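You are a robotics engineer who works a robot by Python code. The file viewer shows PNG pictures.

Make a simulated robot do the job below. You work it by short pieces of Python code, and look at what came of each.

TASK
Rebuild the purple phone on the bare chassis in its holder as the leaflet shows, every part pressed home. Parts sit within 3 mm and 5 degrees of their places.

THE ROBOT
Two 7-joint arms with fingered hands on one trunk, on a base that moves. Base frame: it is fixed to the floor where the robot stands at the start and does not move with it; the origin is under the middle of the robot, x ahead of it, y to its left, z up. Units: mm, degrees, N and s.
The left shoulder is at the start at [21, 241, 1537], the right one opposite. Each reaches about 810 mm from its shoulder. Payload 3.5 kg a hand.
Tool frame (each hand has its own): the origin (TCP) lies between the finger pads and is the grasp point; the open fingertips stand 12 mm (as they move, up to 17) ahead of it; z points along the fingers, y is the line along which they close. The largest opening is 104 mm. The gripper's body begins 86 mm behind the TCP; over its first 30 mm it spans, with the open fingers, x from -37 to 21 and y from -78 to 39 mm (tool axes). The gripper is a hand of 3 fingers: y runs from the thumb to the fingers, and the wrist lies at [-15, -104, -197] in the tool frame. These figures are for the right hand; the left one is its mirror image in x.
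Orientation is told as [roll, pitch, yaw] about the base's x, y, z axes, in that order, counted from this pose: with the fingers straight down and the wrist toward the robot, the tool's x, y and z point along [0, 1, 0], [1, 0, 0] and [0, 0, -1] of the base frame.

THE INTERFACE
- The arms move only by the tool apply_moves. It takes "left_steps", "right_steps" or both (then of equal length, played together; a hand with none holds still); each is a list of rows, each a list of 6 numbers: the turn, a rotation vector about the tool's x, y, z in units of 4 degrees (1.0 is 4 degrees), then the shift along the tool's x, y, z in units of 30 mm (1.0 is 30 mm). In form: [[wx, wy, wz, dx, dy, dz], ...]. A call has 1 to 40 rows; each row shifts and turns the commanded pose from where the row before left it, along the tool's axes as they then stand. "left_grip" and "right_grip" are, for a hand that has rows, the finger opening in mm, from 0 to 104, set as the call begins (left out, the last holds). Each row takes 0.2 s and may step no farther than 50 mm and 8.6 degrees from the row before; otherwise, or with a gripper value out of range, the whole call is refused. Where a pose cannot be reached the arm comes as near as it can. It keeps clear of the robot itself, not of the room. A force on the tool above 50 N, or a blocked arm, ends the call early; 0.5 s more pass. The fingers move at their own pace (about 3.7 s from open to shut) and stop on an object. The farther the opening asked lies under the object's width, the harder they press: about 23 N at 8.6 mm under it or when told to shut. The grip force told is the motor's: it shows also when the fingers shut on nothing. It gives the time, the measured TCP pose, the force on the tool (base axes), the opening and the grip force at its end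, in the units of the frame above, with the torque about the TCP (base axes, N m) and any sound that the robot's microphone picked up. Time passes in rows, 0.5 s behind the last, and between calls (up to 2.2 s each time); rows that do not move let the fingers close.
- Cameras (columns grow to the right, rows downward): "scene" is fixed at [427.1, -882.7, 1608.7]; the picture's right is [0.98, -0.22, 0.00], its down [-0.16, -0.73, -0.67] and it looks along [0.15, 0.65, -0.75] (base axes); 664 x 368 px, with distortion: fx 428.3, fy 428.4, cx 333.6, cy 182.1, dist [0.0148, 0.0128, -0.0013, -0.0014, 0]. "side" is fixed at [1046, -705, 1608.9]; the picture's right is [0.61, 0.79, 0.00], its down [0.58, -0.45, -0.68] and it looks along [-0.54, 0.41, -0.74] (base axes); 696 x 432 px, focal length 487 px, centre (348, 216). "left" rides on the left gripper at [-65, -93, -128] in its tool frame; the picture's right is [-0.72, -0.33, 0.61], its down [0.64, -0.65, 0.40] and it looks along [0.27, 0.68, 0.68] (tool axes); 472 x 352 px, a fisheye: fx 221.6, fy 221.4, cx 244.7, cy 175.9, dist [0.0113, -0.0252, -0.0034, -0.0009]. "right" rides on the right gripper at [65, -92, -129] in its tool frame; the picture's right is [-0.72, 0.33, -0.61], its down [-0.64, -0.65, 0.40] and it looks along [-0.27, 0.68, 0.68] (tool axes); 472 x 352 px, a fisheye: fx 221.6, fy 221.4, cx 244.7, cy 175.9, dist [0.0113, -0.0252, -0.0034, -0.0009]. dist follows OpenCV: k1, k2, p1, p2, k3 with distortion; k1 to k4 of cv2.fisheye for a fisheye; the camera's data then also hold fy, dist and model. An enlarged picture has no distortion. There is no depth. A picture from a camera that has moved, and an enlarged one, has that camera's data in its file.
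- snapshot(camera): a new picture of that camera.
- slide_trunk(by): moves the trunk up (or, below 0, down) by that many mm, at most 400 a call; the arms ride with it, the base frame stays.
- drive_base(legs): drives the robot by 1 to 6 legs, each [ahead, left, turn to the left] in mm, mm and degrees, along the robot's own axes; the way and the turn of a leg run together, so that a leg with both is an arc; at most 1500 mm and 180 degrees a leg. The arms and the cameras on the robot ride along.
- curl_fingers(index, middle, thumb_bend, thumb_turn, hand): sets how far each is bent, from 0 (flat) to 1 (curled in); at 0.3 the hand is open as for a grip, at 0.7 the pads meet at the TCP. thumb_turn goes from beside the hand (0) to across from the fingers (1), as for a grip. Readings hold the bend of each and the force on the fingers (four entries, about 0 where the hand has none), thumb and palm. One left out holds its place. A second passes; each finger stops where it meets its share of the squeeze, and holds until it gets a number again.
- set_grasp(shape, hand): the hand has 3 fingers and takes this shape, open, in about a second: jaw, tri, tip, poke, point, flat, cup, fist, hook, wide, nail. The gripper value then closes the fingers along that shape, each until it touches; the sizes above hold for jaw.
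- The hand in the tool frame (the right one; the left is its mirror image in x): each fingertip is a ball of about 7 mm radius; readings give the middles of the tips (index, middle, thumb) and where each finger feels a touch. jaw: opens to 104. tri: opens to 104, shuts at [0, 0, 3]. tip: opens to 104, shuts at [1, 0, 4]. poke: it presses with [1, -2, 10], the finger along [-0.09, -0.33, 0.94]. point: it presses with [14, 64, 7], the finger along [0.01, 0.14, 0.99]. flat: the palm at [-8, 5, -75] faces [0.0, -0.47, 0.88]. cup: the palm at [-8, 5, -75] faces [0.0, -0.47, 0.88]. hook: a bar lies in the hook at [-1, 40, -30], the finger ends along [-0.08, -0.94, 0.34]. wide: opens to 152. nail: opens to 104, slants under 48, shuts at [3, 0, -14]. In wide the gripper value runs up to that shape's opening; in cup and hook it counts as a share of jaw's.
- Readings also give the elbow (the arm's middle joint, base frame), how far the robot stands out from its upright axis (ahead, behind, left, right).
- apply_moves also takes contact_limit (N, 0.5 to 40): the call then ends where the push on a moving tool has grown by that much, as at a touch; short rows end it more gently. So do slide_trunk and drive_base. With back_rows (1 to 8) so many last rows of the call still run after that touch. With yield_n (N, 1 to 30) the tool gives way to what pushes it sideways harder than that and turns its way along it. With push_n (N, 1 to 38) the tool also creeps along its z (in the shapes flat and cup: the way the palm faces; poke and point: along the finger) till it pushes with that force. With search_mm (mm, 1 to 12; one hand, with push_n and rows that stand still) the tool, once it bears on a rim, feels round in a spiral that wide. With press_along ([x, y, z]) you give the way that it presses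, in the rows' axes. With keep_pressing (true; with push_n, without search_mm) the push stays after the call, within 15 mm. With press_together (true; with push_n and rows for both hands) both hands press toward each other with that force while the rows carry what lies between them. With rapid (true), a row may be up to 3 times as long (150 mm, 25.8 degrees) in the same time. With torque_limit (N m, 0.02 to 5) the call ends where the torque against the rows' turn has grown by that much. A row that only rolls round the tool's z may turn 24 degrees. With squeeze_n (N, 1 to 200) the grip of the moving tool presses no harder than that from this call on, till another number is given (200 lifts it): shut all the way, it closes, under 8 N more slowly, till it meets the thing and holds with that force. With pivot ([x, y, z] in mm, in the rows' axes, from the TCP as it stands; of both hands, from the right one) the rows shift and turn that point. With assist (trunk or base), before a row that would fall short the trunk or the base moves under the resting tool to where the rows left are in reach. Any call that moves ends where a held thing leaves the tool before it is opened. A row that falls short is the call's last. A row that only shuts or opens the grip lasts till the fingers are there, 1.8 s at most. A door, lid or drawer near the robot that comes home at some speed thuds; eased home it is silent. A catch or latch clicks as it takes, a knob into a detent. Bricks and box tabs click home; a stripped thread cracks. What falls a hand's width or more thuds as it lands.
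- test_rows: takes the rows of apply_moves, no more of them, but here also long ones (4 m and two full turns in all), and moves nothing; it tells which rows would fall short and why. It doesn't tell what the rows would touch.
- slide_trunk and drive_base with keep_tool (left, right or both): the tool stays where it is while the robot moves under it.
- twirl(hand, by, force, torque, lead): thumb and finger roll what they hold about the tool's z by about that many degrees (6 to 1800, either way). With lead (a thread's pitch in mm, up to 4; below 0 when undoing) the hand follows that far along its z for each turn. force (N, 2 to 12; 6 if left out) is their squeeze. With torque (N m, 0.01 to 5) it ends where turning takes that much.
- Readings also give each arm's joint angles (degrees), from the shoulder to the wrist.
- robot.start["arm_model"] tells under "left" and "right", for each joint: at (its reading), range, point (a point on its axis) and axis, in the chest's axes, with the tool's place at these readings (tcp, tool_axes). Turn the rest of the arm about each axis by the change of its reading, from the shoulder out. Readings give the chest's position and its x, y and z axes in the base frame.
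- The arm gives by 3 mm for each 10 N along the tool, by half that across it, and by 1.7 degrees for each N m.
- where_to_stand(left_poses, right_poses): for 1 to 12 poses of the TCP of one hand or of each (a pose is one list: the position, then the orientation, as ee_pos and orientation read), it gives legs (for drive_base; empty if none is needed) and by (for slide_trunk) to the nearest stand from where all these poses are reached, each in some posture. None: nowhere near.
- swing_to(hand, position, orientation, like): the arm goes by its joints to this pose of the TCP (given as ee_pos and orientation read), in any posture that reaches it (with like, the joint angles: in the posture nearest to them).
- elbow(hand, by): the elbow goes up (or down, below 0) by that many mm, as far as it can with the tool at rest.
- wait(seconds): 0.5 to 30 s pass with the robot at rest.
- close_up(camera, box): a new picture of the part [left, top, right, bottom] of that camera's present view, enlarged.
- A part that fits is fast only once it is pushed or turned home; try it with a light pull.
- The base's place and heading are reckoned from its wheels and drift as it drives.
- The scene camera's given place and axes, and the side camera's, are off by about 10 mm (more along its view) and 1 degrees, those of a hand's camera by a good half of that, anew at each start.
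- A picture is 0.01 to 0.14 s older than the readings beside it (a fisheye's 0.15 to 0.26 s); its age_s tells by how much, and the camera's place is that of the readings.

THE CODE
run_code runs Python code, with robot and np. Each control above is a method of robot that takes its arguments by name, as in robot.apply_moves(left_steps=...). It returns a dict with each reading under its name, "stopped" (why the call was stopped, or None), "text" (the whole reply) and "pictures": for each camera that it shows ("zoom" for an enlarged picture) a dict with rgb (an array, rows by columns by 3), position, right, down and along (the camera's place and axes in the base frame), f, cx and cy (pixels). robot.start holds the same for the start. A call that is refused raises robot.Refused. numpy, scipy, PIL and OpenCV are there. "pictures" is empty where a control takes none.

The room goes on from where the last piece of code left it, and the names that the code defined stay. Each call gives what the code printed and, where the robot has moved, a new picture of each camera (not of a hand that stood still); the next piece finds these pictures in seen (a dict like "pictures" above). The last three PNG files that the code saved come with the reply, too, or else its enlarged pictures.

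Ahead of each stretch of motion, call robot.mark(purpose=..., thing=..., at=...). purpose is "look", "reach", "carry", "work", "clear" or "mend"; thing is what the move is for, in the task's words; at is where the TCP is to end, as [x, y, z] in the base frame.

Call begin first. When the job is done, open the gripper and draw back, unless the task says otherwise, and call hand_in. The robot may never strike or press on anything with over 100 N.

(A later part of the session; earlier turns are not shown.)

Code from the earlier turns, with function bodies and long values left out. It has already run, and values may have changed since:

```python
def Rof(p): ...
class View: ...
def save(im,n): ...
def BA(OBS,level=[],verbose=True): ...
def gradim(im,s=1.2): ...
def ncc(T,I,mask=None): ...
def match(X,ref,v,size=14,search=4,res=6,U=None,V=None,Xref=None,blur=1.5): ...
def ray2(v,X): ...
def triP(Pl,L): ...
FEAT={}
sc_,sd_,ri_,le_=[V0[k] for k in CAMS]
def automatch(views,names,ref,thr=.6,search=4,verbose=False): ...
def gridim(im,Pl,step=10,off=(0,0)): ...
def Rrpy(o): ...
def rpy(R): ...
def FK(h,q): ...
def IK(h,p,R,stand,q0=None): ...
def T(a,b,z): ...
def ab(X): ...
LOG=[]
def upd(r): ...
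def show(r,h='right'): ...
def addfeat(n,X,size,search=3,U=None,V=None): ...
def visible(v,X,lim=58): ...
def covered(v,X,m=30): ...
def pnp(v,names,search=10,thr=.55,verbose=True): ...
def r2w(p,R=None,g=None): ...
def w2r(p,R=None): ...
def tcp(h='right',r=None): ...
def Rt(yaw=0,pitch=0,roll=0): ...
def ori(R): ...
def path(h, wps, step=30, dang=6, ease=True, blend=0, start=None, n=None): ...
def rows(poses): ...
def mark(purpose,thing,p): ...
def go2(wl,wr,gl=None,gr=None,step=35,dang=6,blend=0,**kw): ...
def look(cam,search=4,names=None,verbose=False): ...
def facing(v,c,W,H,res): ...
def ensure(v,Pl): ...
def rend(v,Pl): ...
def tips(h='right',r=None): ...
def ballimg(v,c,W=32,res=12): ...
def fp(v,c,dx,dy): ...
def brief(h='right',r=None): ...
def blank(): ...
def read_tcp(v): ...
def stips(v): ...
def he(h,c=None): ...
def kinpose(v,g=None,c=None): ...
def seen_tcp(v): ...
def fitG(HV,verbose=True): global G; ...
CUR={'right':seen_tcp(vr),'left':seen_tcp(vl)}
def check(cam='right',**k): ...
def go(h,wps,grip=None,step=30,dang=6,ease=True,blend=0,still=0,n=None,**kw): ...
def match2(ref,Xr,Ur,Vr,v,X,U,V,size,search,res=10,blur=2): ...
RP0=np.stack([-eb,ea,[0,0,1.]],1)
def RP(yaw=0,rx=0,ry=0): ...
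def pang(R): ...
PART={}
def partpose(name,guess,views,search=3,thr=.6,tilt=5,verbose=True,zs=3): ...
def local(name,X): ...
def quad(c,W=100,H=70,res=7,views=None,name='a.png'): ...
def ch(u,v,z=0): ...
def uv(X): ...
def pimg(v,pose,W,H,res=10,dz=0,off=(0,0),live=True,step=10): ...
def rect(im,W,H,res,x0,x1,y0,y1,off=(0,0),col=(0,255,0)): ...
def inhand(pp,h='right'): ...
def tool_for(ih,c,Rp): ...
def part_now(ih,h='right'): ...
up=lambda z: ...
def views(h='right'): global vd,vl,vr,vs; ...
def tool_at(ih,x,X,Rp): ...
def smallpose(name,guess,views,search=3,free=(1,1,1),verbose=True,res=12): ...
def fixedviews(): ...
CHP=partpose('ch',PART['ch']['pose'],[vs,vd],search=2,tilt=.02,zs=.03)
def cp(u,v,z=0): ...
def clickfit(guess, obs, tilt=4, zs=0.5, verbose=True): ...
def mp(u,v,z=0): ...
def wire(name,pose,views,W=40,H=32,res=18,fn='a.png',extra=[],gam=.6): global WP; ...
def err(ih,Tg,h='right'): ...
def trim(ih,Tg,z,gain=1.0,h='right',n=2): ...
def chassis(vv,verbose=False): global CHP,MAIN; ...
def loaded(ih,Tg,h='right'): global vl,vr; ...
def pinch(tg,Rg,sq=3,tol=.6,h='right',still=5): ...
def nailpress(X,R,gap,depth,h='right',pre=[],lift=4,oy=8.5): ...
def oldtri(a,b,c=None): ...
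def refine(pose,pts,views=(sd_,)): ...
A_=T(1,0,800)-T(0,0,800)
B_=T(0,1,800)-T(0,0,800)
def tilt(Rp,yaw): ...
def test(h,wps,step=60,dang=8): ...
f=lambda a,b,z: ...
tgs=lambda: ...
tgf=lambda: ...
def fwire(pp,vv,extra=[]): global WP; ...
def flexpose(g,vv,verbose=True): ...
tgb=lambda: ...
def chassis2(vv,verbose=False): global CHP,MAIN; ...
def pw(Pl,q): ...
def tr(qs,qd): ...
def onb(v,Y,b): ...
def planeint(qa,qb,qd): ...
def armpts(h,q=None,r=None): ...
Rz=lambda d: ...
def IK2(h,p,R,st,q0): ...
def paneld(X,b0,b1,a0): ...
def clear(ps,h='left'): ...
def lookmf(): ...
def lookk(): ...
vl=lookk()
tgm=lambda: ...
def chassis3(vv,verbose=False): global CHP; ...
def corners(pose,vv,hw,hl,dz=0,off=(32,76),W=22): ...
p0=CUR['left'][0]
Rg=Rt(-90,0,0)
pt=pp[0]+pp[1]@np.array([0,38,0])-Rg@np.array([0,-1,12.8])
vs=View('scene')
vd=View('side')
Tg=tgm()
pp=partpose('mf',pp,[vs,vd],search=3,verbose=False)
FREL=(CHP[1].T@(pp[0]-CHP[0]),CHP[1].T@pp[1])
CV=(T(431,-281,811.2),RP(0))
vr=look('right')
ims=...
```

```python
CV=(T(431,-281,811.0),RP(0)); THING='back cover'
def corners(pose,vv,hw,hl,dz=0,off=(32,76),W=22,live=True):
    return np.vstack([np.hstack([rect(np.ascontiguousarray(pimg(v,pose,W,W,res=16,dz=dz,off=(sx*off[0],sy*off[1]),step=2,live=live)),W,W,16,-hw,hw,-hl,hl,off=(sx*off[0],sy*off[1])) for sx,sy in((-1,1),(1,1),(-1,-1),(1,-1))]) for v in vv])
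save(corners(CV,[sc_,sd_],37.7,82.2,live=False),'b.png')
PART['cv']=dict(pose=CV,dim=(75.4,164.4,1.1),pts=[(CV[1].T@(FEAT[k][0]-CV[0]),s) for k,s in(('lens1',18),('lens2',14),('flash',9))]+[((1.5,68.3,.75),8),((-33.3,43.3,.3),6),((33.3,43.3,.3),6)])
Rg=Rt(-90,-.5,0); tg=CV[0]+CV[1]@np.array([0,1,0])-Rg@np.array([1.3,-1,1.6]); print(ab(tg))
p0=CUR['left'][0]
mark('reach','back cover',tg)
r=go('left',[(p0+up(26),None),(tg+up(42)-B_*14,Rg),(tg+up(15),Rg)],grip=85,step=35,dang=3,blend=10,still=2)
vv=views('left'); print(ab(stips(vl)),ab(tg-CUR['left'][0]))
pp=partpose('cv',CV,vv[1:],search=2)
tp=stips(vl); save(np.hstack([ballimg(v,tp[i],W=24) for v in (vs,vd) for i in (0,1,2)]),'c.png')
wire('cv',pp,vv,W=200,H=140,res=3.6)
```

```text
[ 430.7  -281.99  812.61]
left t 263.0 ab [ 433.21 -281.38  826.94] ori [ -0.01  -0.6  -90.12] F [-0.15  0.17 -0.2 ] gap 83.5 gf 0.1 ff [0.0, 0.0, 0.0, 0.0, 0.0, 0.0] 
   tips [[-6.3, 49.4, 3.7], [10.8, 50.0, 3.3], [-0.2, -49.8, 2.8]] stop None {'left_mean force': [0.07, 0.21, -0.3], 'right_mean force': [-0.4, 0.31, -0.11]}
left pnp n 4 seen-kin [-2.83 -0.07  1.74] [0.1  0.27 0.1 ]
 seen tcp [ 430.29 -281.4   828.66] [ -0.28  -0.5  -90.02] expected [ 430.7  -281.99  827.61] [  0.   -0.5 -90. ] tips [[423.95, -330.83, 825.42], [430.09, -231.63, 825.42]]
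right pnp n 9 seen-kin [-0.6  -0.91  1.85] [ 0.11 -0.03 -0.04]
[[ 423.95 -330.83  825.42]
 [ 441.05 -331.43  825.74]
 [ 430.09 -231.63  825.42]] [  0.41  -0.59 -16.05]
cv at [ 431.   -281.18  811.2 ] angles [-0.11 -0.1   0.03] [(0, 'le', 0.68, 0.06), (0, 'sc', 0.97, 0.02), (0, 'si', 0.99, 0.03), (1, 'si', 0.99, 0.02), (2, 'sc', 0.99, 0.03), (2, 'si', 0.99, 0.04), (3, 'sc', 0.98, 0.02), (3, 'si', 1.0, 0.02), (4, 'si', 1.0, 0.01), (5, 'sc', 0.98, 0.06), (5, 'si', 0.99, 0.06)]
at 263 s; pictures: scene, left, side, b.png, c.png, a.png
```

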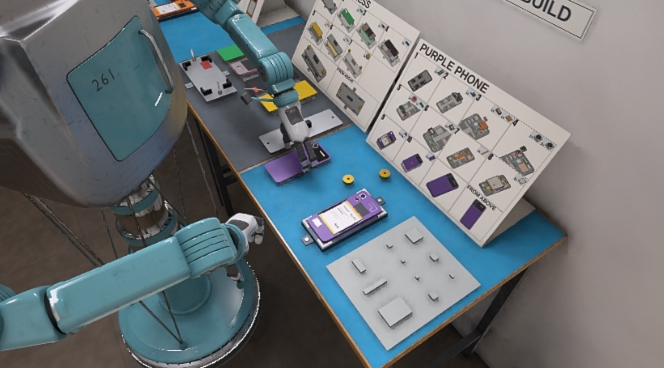

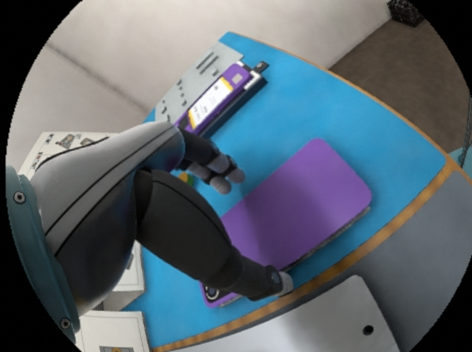

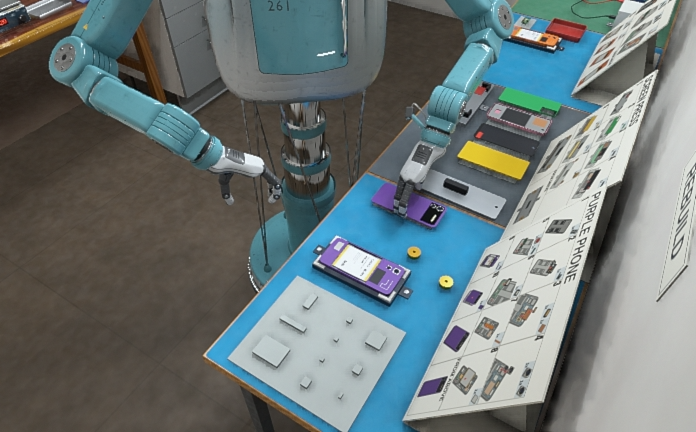

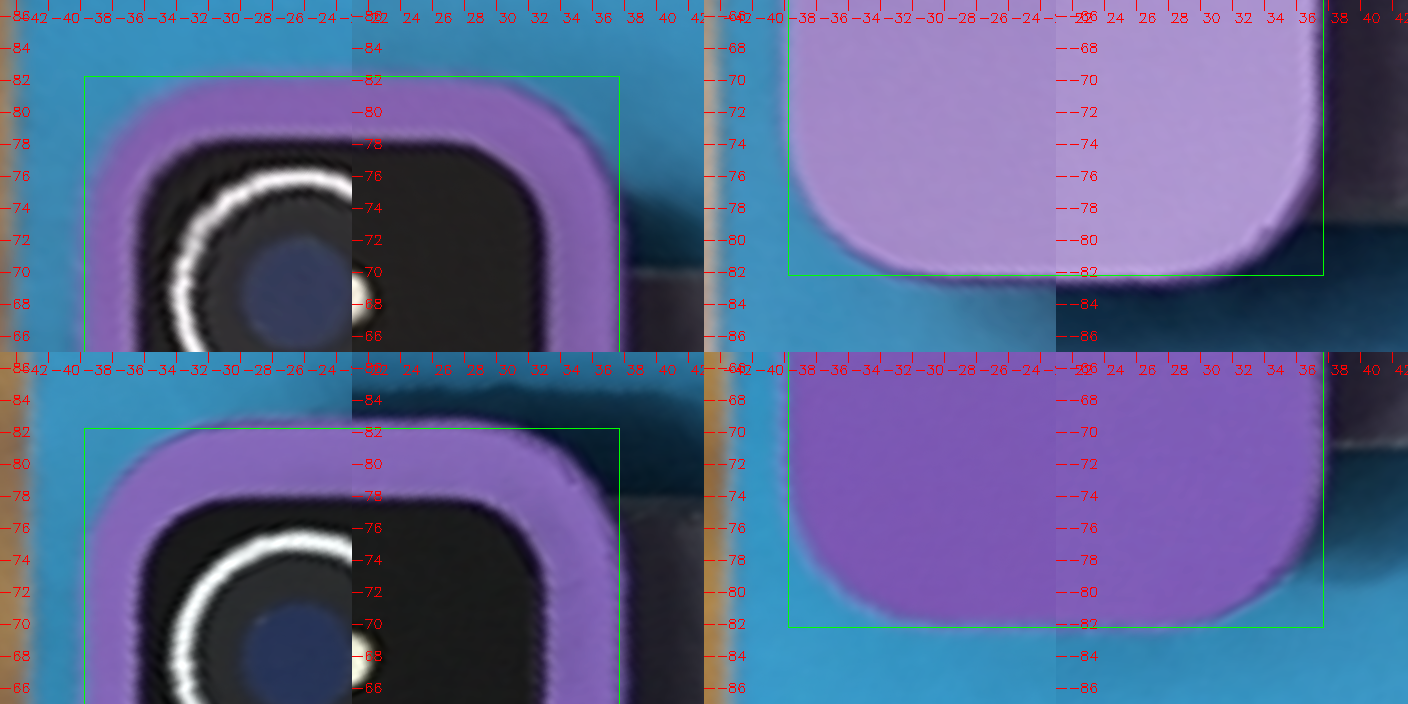

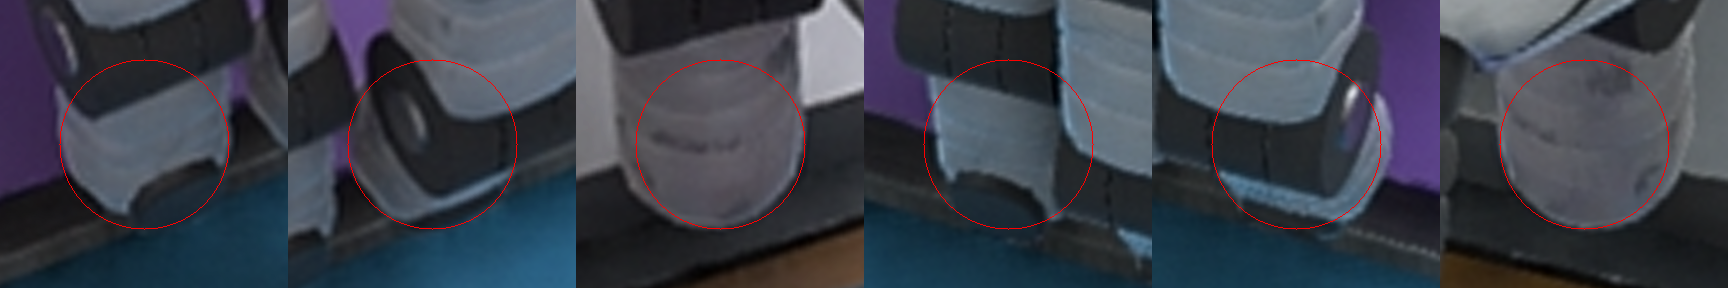

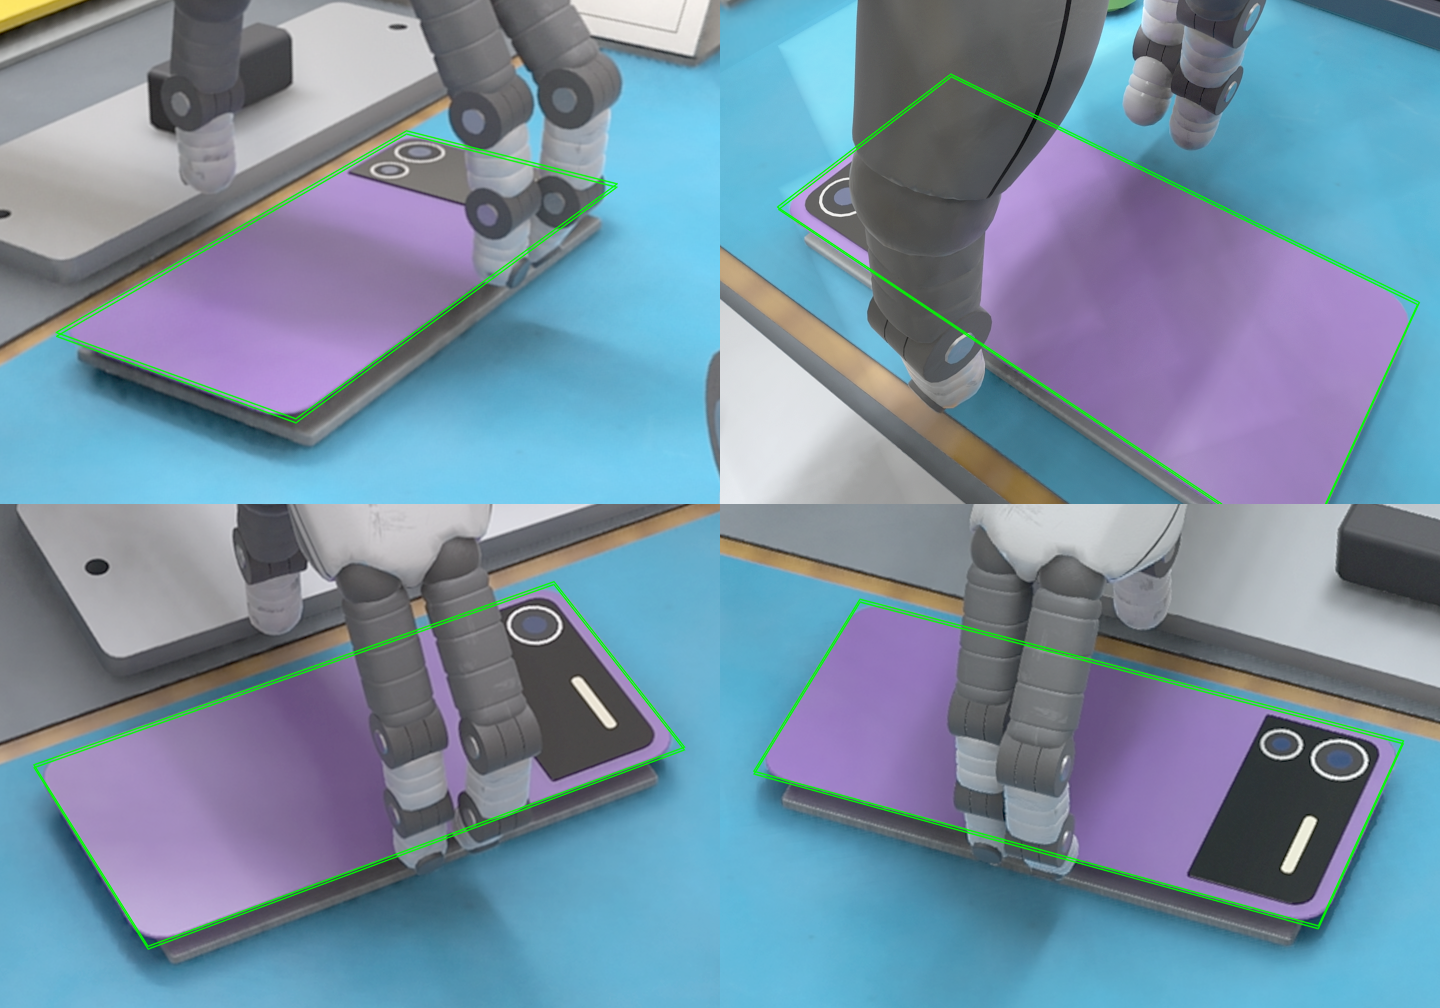

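```python
CV=(CV[0]+B_*.2,CV[1]); PART['cv']['pose']=CV; PART['cv']['pts']=[(np.array(x)+[.2,0,0],s) for x,s in PART['cv']['pts']]
tg=tg-up(.2)+B_*.4
r=go('left',[(tg,None)],n=4,still=2); vl=check('left'); d=tg-CUR['left'][0]; print(ab(d),ab(stips(vl)))
if -.4<d[2]<.8: r=go('left',[],grip=64,still=4,squeeze_n=5)
else: r=go('left',[(tg,None)],n=1,grip=64,still=4,squeeze_n=5)
FEAT_cv={k:FEAT.pop(k) for k in('lens1','lens2','flash') if k in FEAT}
vr=look('right'); vs=View('scene'); vd=View('side'); pp=partpose('cv',CV,[vs,vd],search=3,verbose=False); print(ab(pp[0]),pang(pp[1]))
quad(CV[0],130,90,6,views=[vr,vs])
```

```text
left t 264.3 ab [ 434.69 -281.41  811.34] ori [ -0.01  -0.5  -90.12] F [-0.37 -0.39 -0.4 ] gap 83.5 gf 0.0 ff [0.0, 0.0, 0.0, 0.0, 0.1, 0.1] 
   tips [[-6.3, 49.4, 3.7], [10.8, 50.0, 3.3], [-0.2, -49.8, 2.8]] stop None {'left_mean force': [0.27, 0.23, -0.1], 'right_mean force': [0.13, -0.2, -0.15]}
left pnp n 5 seen-kin [-3.37 -0.23  0.04] [0.01 0.13 0.08]
 seen tcp [ 431.25 -281.62  811.35] [ -0.14  -0.49 -90.03] expected [ 430.7  -281.59  812.41] [ -0.28  -0.5  -90.02] tips [[424.92, -331.04, 808.09], [431.07, -231.84, 808.12]]
[-0.55  0.03  1.06] [[ 424.92 -331.04  808.09]
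 [ 442.02 -331.65  808.45]
 [ 431.07 -231.84  808.12]]
left t 265.5 ab [ 434.62 -281.6   811.64] ori [ -0.01  -0.6  -90.12] F [-0.07 -0.72  1.2 ] gap 67.2 gf 4.7 ff [3.6, 1.4, 0.0, 0.0, 5.1, 0.0] 
   tips [[-5.9, 41.8, 2.9], [10.1, 41.0, 3.7], [0.1, -42.0, 4.1]] stop None {'left_mean force': [-0.05, 0.06, 0.05], 'left_touch': [[-5.4, 37.7, -2.1], [10.4, 37.8, 1.6], [-0.5, -37.4, -0.1]], 'right_mean force': [0.0, -0.28, 0.26]}
right pnp n 6 seen-kin [-0.49 -0.92  1.82] [ 0.1  -0.04 -0.03]
[ 431.02 -281.52  813.98] [-0.34 -1.27 -0.01]
at 265 s; pictures: scene, left, side, a.png
```

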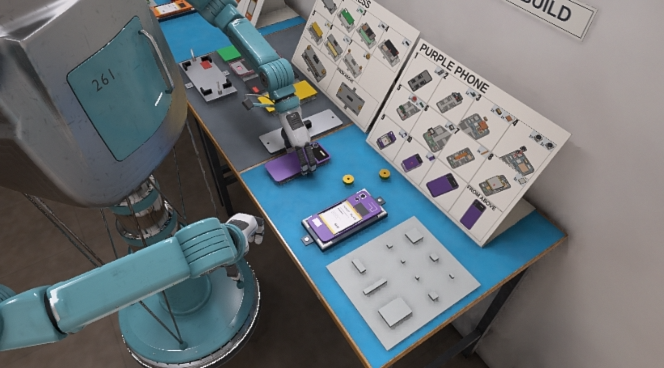

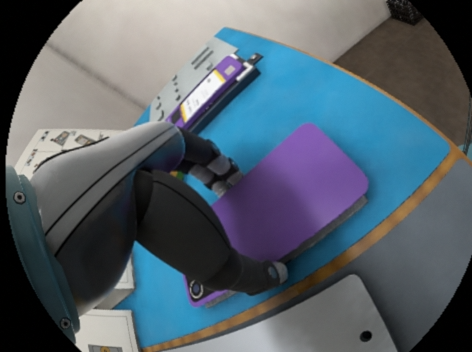

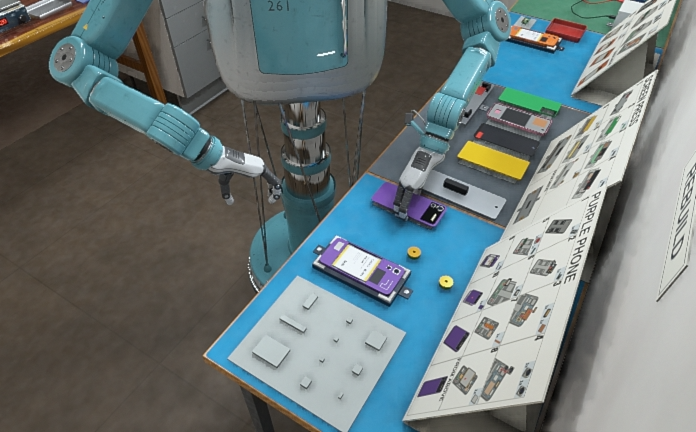

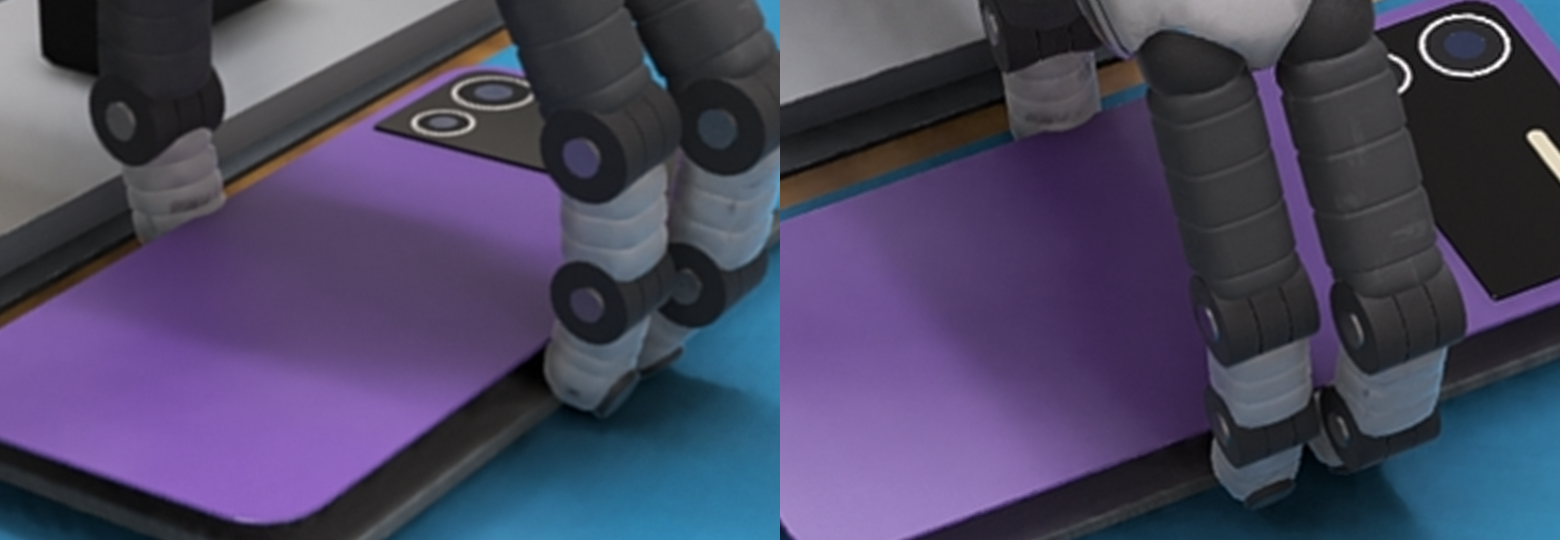

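```python
CUR['left']=(CUR['left'][0]-up(.7),CUR['left'][1]); IH=inhand(pp,'left'); print(IH[0])
def chassis4(vv,verbose=False):
    global CHP
    b=partpose('mf',(CHP[0]+CHP[1]@FREL[0],CHP[1]@FREL[1]),vv,search=2,tilt=.02,zs=.03,verbose=verbose,thr=.9)
    R=b[1]@FREL[1].T; CHP=(b[0]-R@FREL[0],R); print('chassis',uv(CHP[0]),pang(CHP[1]))
chassis3([vs,vd]); q=partpose('mf',tgm(),[vs,vd],search=2,verbose=False); print('midframe',RP0.T@(q[0]-tgm()[0]),pang(q[1]))
tgc=lambda:(cp(-.1,-.05,6.95),CHP[1]); Tg=tgc()
pt,Rt_=tool_for(IH,*Tg); p0=CUR['left'][0]; print(ab(pt),ori(Rt_))
mark('carry','back cover',pt+up(10))
r=go('left',[(p0+up(36)-B_*3,None),(pt+up(30)+B_*12,Rt_),(pt+up(15),Rt_)],step=26,dang=3,blend=10,still=2)
vr=look('right'); vs=View('scene'); vd=View('side'); pp=partpose('cv',part_now(IH,'left'),[vs,vd],search=5); print(RP0.T@(pp[0]-Tg[0]),pang(pp[1]))
save(corners(pp,[vs,vd],37.7,82.2),'b.png'); quad(Tg[0]+up(5),190,130,4,views=[vs,vd])
```

```text
[ 0.32 -0.04 -2.27]
chassis [-0.25  0.22  0.07] [-0.02 -0.02  0.12]
midframe [-0.1  -0.11  0.07] [-0.03  0.11 -0.12]
[ 430.47 -498.17  820.29] [  0.17   0.75 -89.9 ]
left t 268.9 ab [ 433.18 -498.11  834.95] ori [  0.39   0.7  -90.22] F [-0.17 -0.15 -0.6 ] gap 63.7 gf 0.6 ff [2.0, 0.0, 0.0, 0.0, 1.9, 0.1] 
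   tips [[-6.5, 39.9, 4.2], [10.7, 38.8, 3.3], [0.1, -42.0, 4.1]] stop None {'left_mean force': [-0.27, 0.21, -0.25], 'left_touch': [[-7.0, 39.4, -11.9], None, [-0.8, -36.2, -1.3]], 'right_mean force': [0.09, 0.01, 0.33]}
right pnp n 6 seen-kin [-0.62 -0.93  1.9 ] [ 0.1  -0.02 -0.04]
cv at [ 430.98 -499.    841.61] angles [-8.71 -6.52 -2.02] [(0, 'sc', 0.7, 0.06), (0, 'si', 0.95, 0.03), (1, 'si', 0.93, 0.03), (2, 'sc', 0.99, 0.03), (2, 'si', 0.85, 0.23), (3, 'sc', 0.99, 0.09), (3, 'si', 0.91, 0.32), (4, 'si', 0.96, 0.09), (5, 'sc', 0.8, 0.04)]
[ 0.84  0.2  19.05] [-8.71 -6.52 -2.02]
at 269 s; pictures: scene, left, side, b.png, a.png
```

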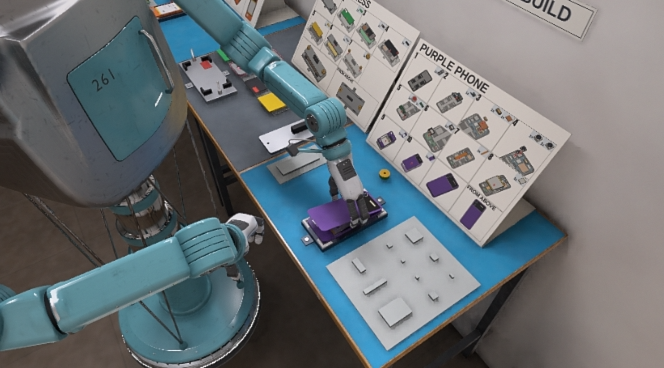

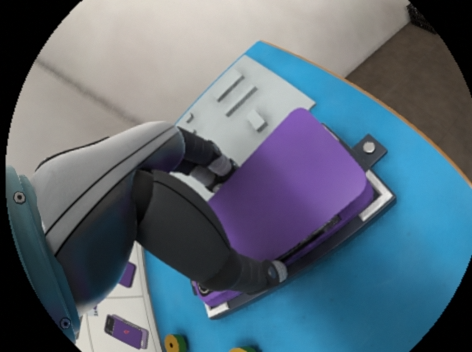

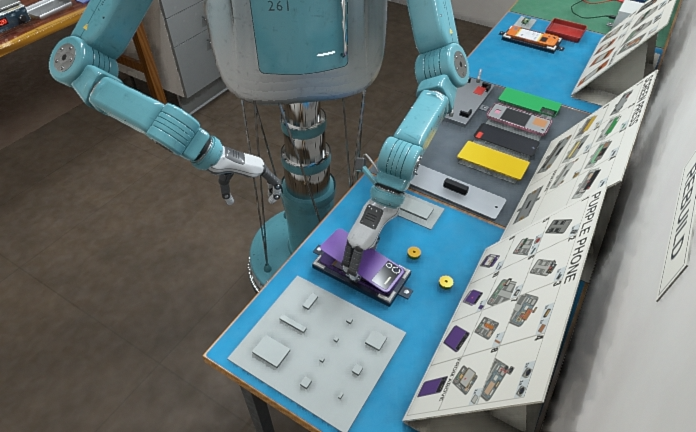

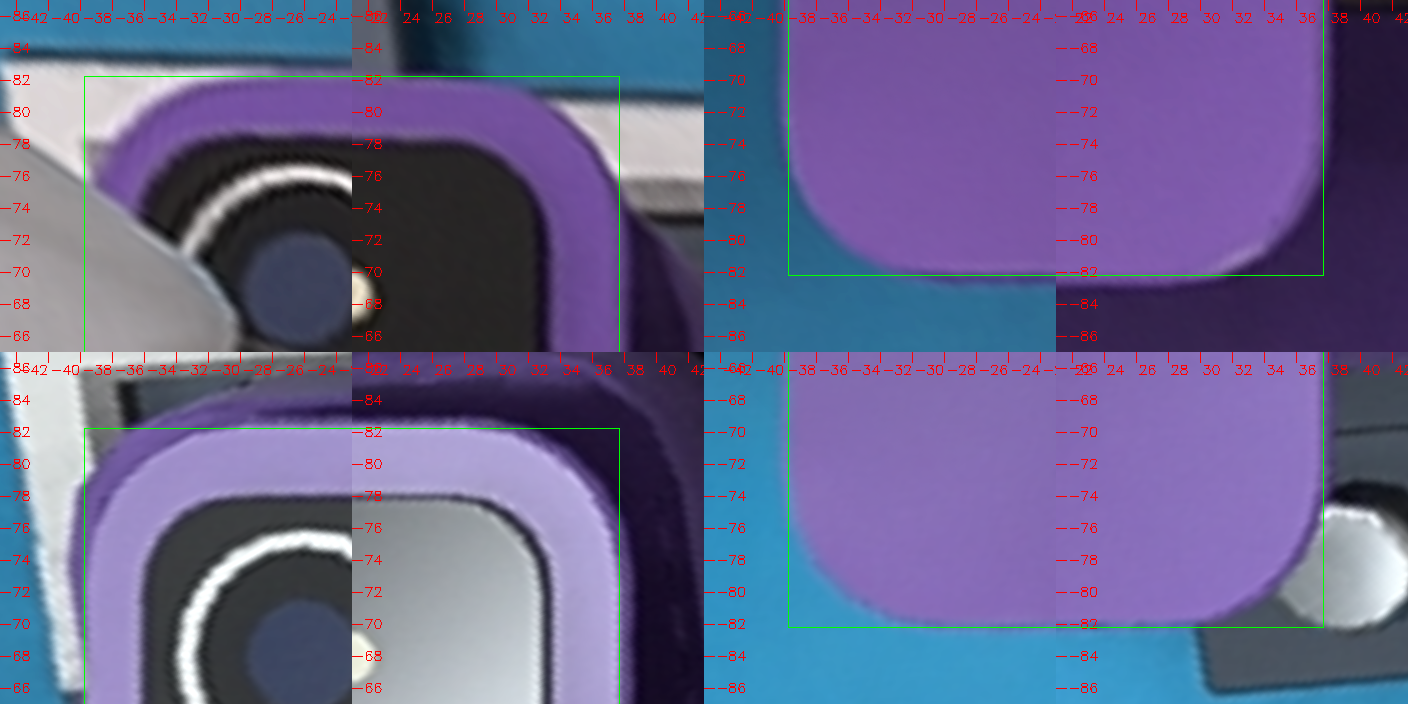

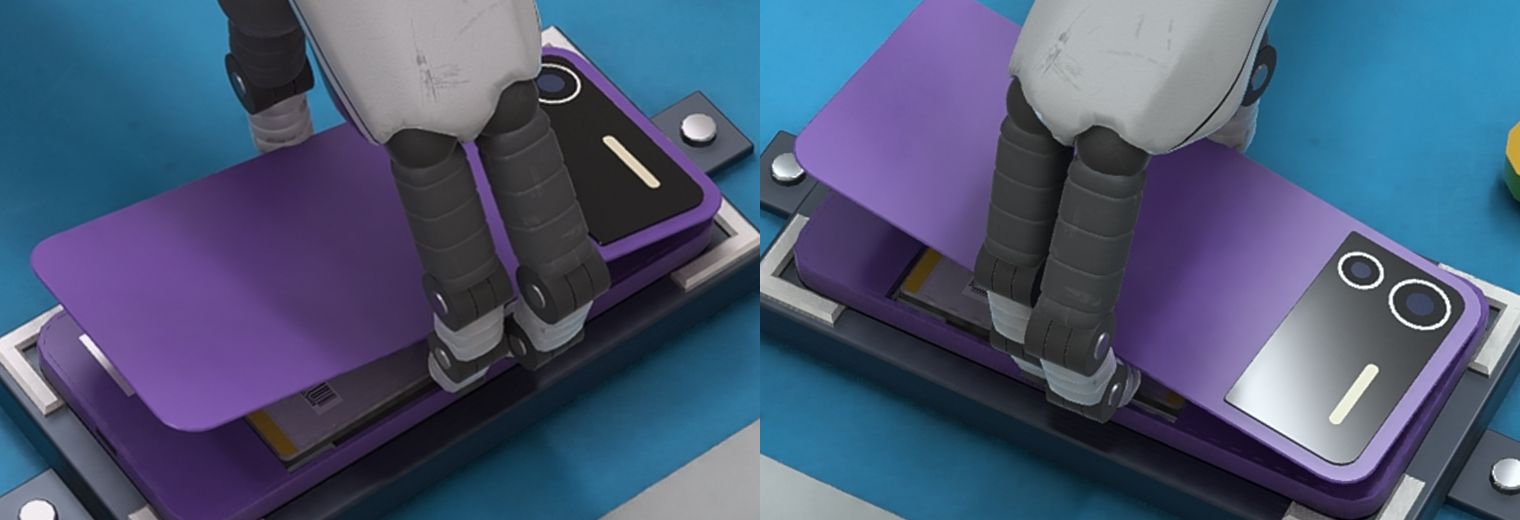

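```python
r=go('left',[(CUR['left'][0]-up(1.5),Rt(-89.7,0,0))],n=2,grip=69,still=2)
vr=look('right'); vs=View('scene'); vd=View('side')
def cvpose(gs,se=5):
    best=None
    for g in gs:
        q=partpose('cv',g,[vs,vd],search=se,zs=6); print(RP0.T@(q[0]-Tg[0]),pang(q[1])); best=q
    return best
pp=cvpose([(Tg[0]+up(13),RP(0,-2,-1))])
save(corners(pp,[vs,vd],37.7,82.2),'b.png'); quad(Tg[0]+up(5),190,130,4,views=[vs,vd])
```

```text
left t 270.0 ab [ 433.32 -498.59  834.35] ori [  0.19   0.2  -90.12] F [ 0.08 -0.35 -0.5 ] gap 67.4 gf 0.0 ff [0.0, 0.0, 0.0, 0.0, 0.0, 0.1] 
   tips [[-6.7, 42.2, 3.8], [10.7, 41.1, 3.6], [0.4, -43.5, 2.4]] stop None {'left_mean force': [0.1, 0.09, -0.25], 'right_mean force': [-0.03, -0.24, -0.03]}
right pnp n 6 seen-kin [-0.59 -1.01  1.85] [ 0.11 -0.03 -0.03]
cv at [ 432.29 -498.22  831.18] angles [-0.3  -1.71 -1.68] [(0, 'si', 0.95, 0.14), (1, 'si', 0.96, 0.03), (2, 'si', 0.98, 0.1), (3, 'si', 0.97, 0.26), (4, 'si', 0.98, 0.09), (5, 'sc', 0.7, 0.46), (5, 'si', 0.97, 0.2)]
[0.06 1.51 8.62] [-0.3  -1.71 -1.68]
at 270 s; pictures: scene, left, side, b.png, a.png
```

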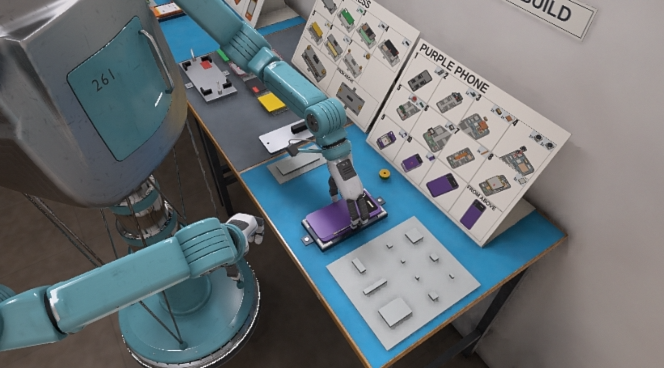

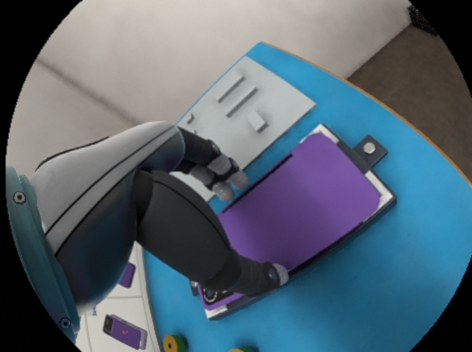

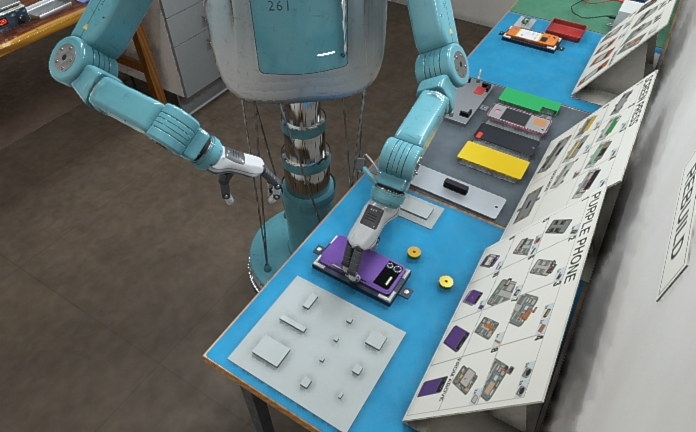

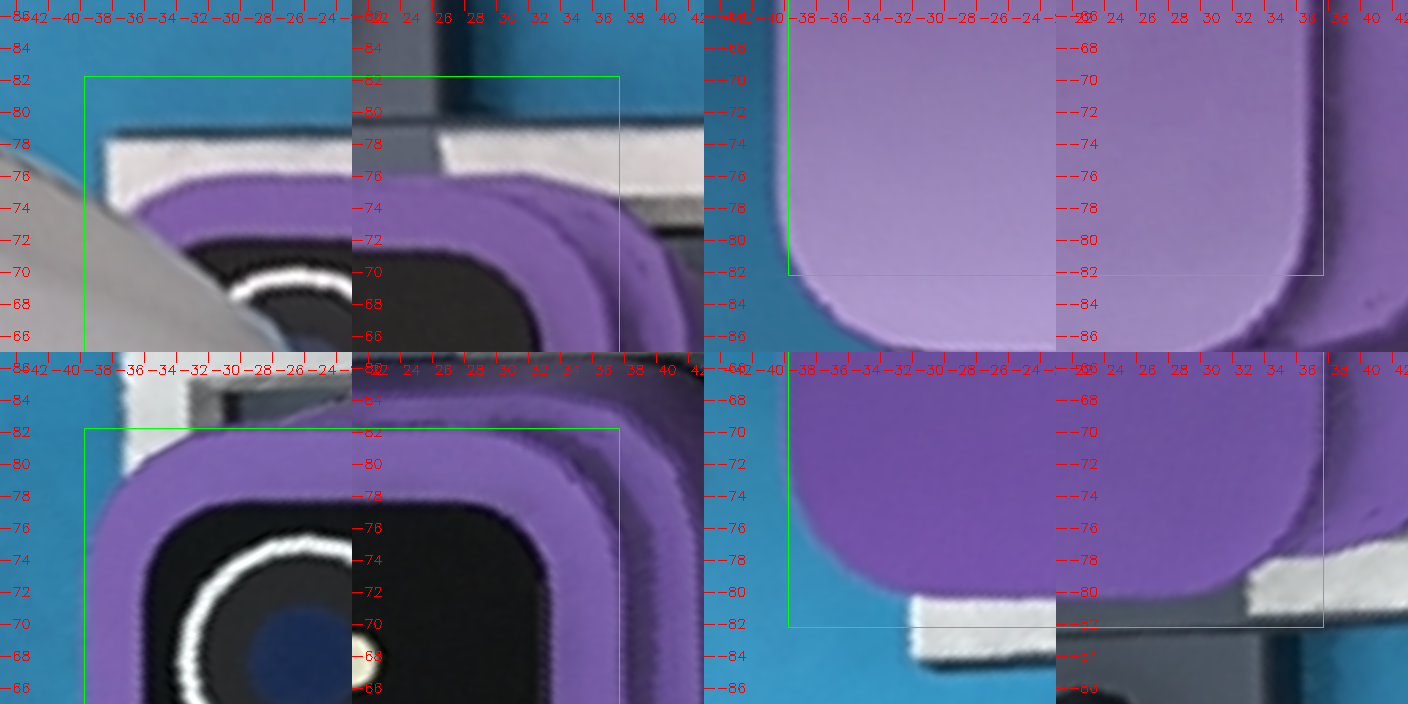

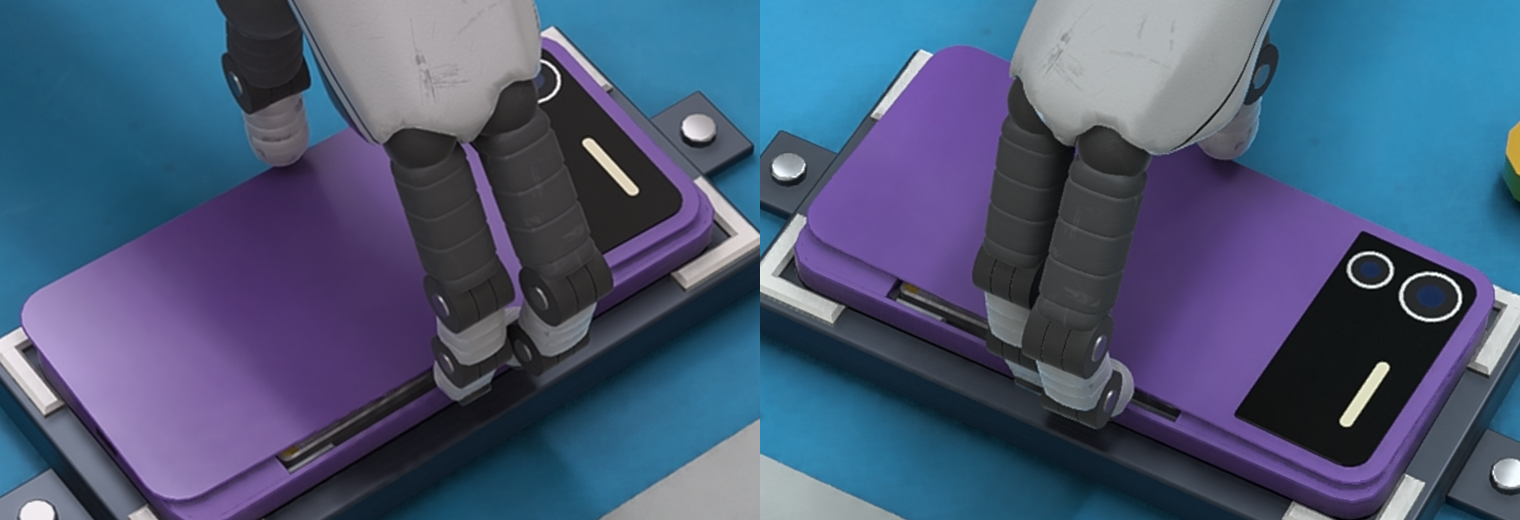

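```python
pp=cvpose([(Tg[0]+up(1.2)+B_*3.5,RP(-2,0,0))])
vl=look('left')
save(corners(pp,[vs,vd],37.7,82.2,W=24,off=(34,77)),'b.png'); quad(Tg[0]+up(5),190,130,4,views=[vr,vl])
print(LOG[-1].get('heard'))
```

```text
cv at [ 430.01 -492.69  823.29] angles [-0.21 -0.89 -1.86] [(0, 'si', 0.96, 0.04), (1, 'si', 0.97, 0.01), (2, 'sc', 0.98, 0.08), (2, 'si', 0.98, 0.08), (3, 'sc', 0.98, 0.09), (3, 'si', 0.98, 0.15), (4, 'si', 0.98, 0.01), (5, 'si', 0.98, 0.02)]
[-5.46 -0.77  0.73] [-0.21 -0.89 -1.86]
left pnp n 8 seen-kin [-1.39 -0.23  0.16] [0.11 0.21 0.07]
None
at 270 s; pictures: b.png, a.png
```

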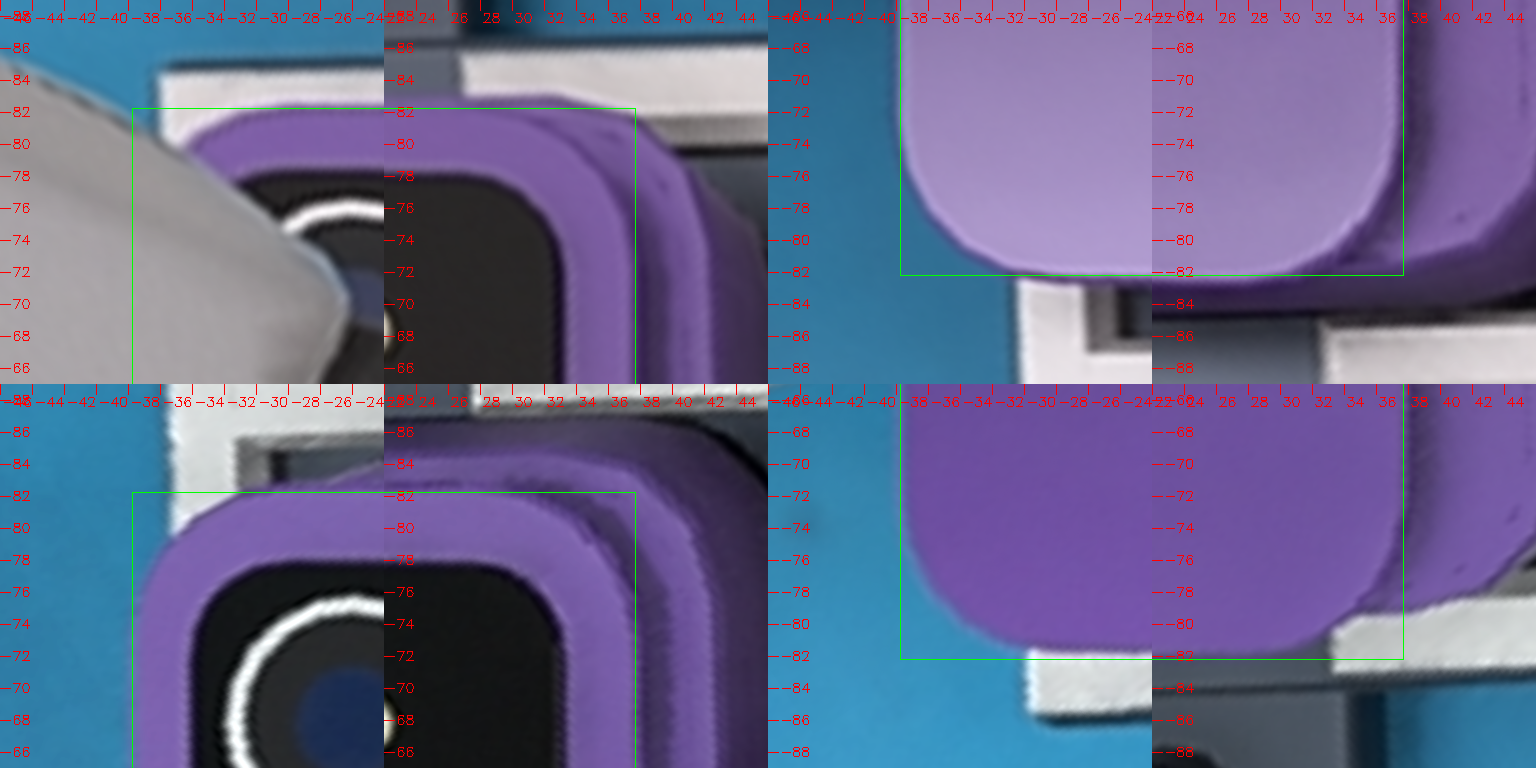

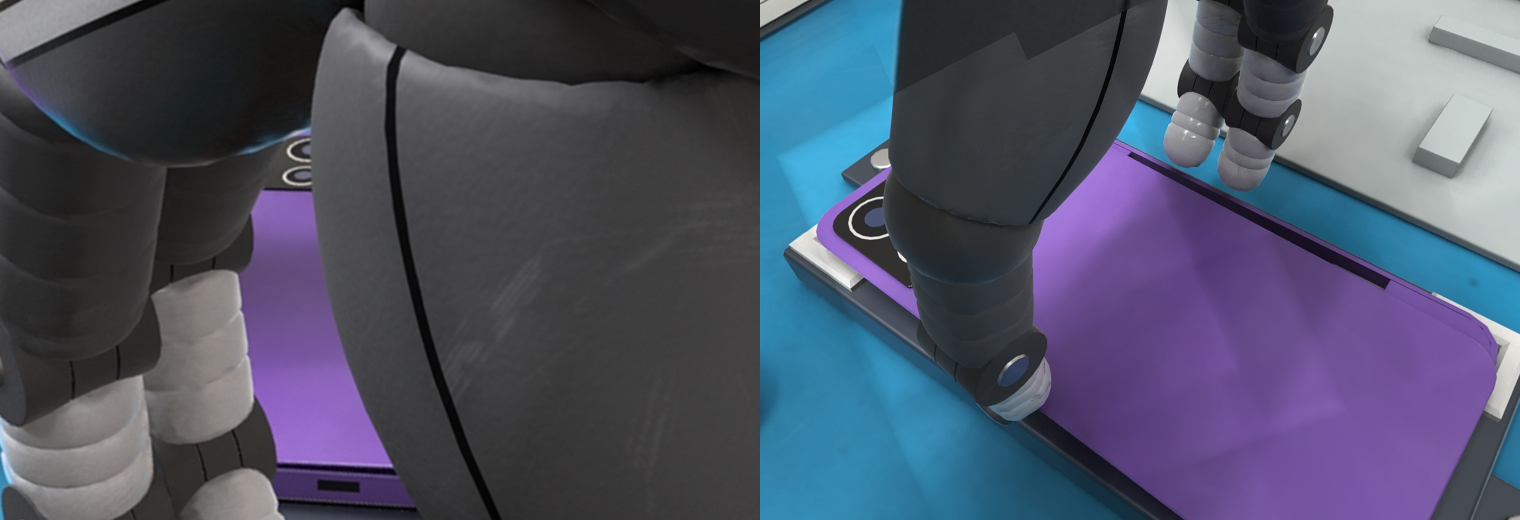

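```python
ims=[rend(v,facing(v,cp(u,w,6.5),50,30,14)) for v,u,w in((vr,-25,-82),(vr,0,-82),(vl,-38,-70),(vl,36,-50),(vd,34,74),(vd,-34,76))]
ims=[((im/255.)**.7*255).astype(np.uint8) for im in ims]
save(np.vstack([np.hstack(ims[i:i+2]) for i in(0,2,4)]),'a.png')
for tl in (.02,): q=partpose('cv',(pp[0],RP(-2)),[vl,vs,vd],search=2,tilt=tl); print(RP0.T@(q[0]-Tg[0]))
save(corners(q,[vs,vd],37.7,82.2,W=24,off=(34,77)),'b.png')
```

```text
cv at [ 430.03 -492.68  822.86] angles [ 0.   -0.01 -1.85] [(0, 'le', 0.68, 0.05), (0, 'si', 0.95, 0.09), (1, 'si', 0.96, 0.08), (2, 'sc', 0.98, 0.34), (2, 'si', 0.98, 0.37), (3, 'sc', 0.98, 0.09), (3, 'si', 0.98, 0.13), (4, 'si', 0.98, 0.16), (5, 'si', 0.98, 0.45)]
[-5.48 -0.75  0.3 ]
at 270 s; pictures: a.png, b.png
```

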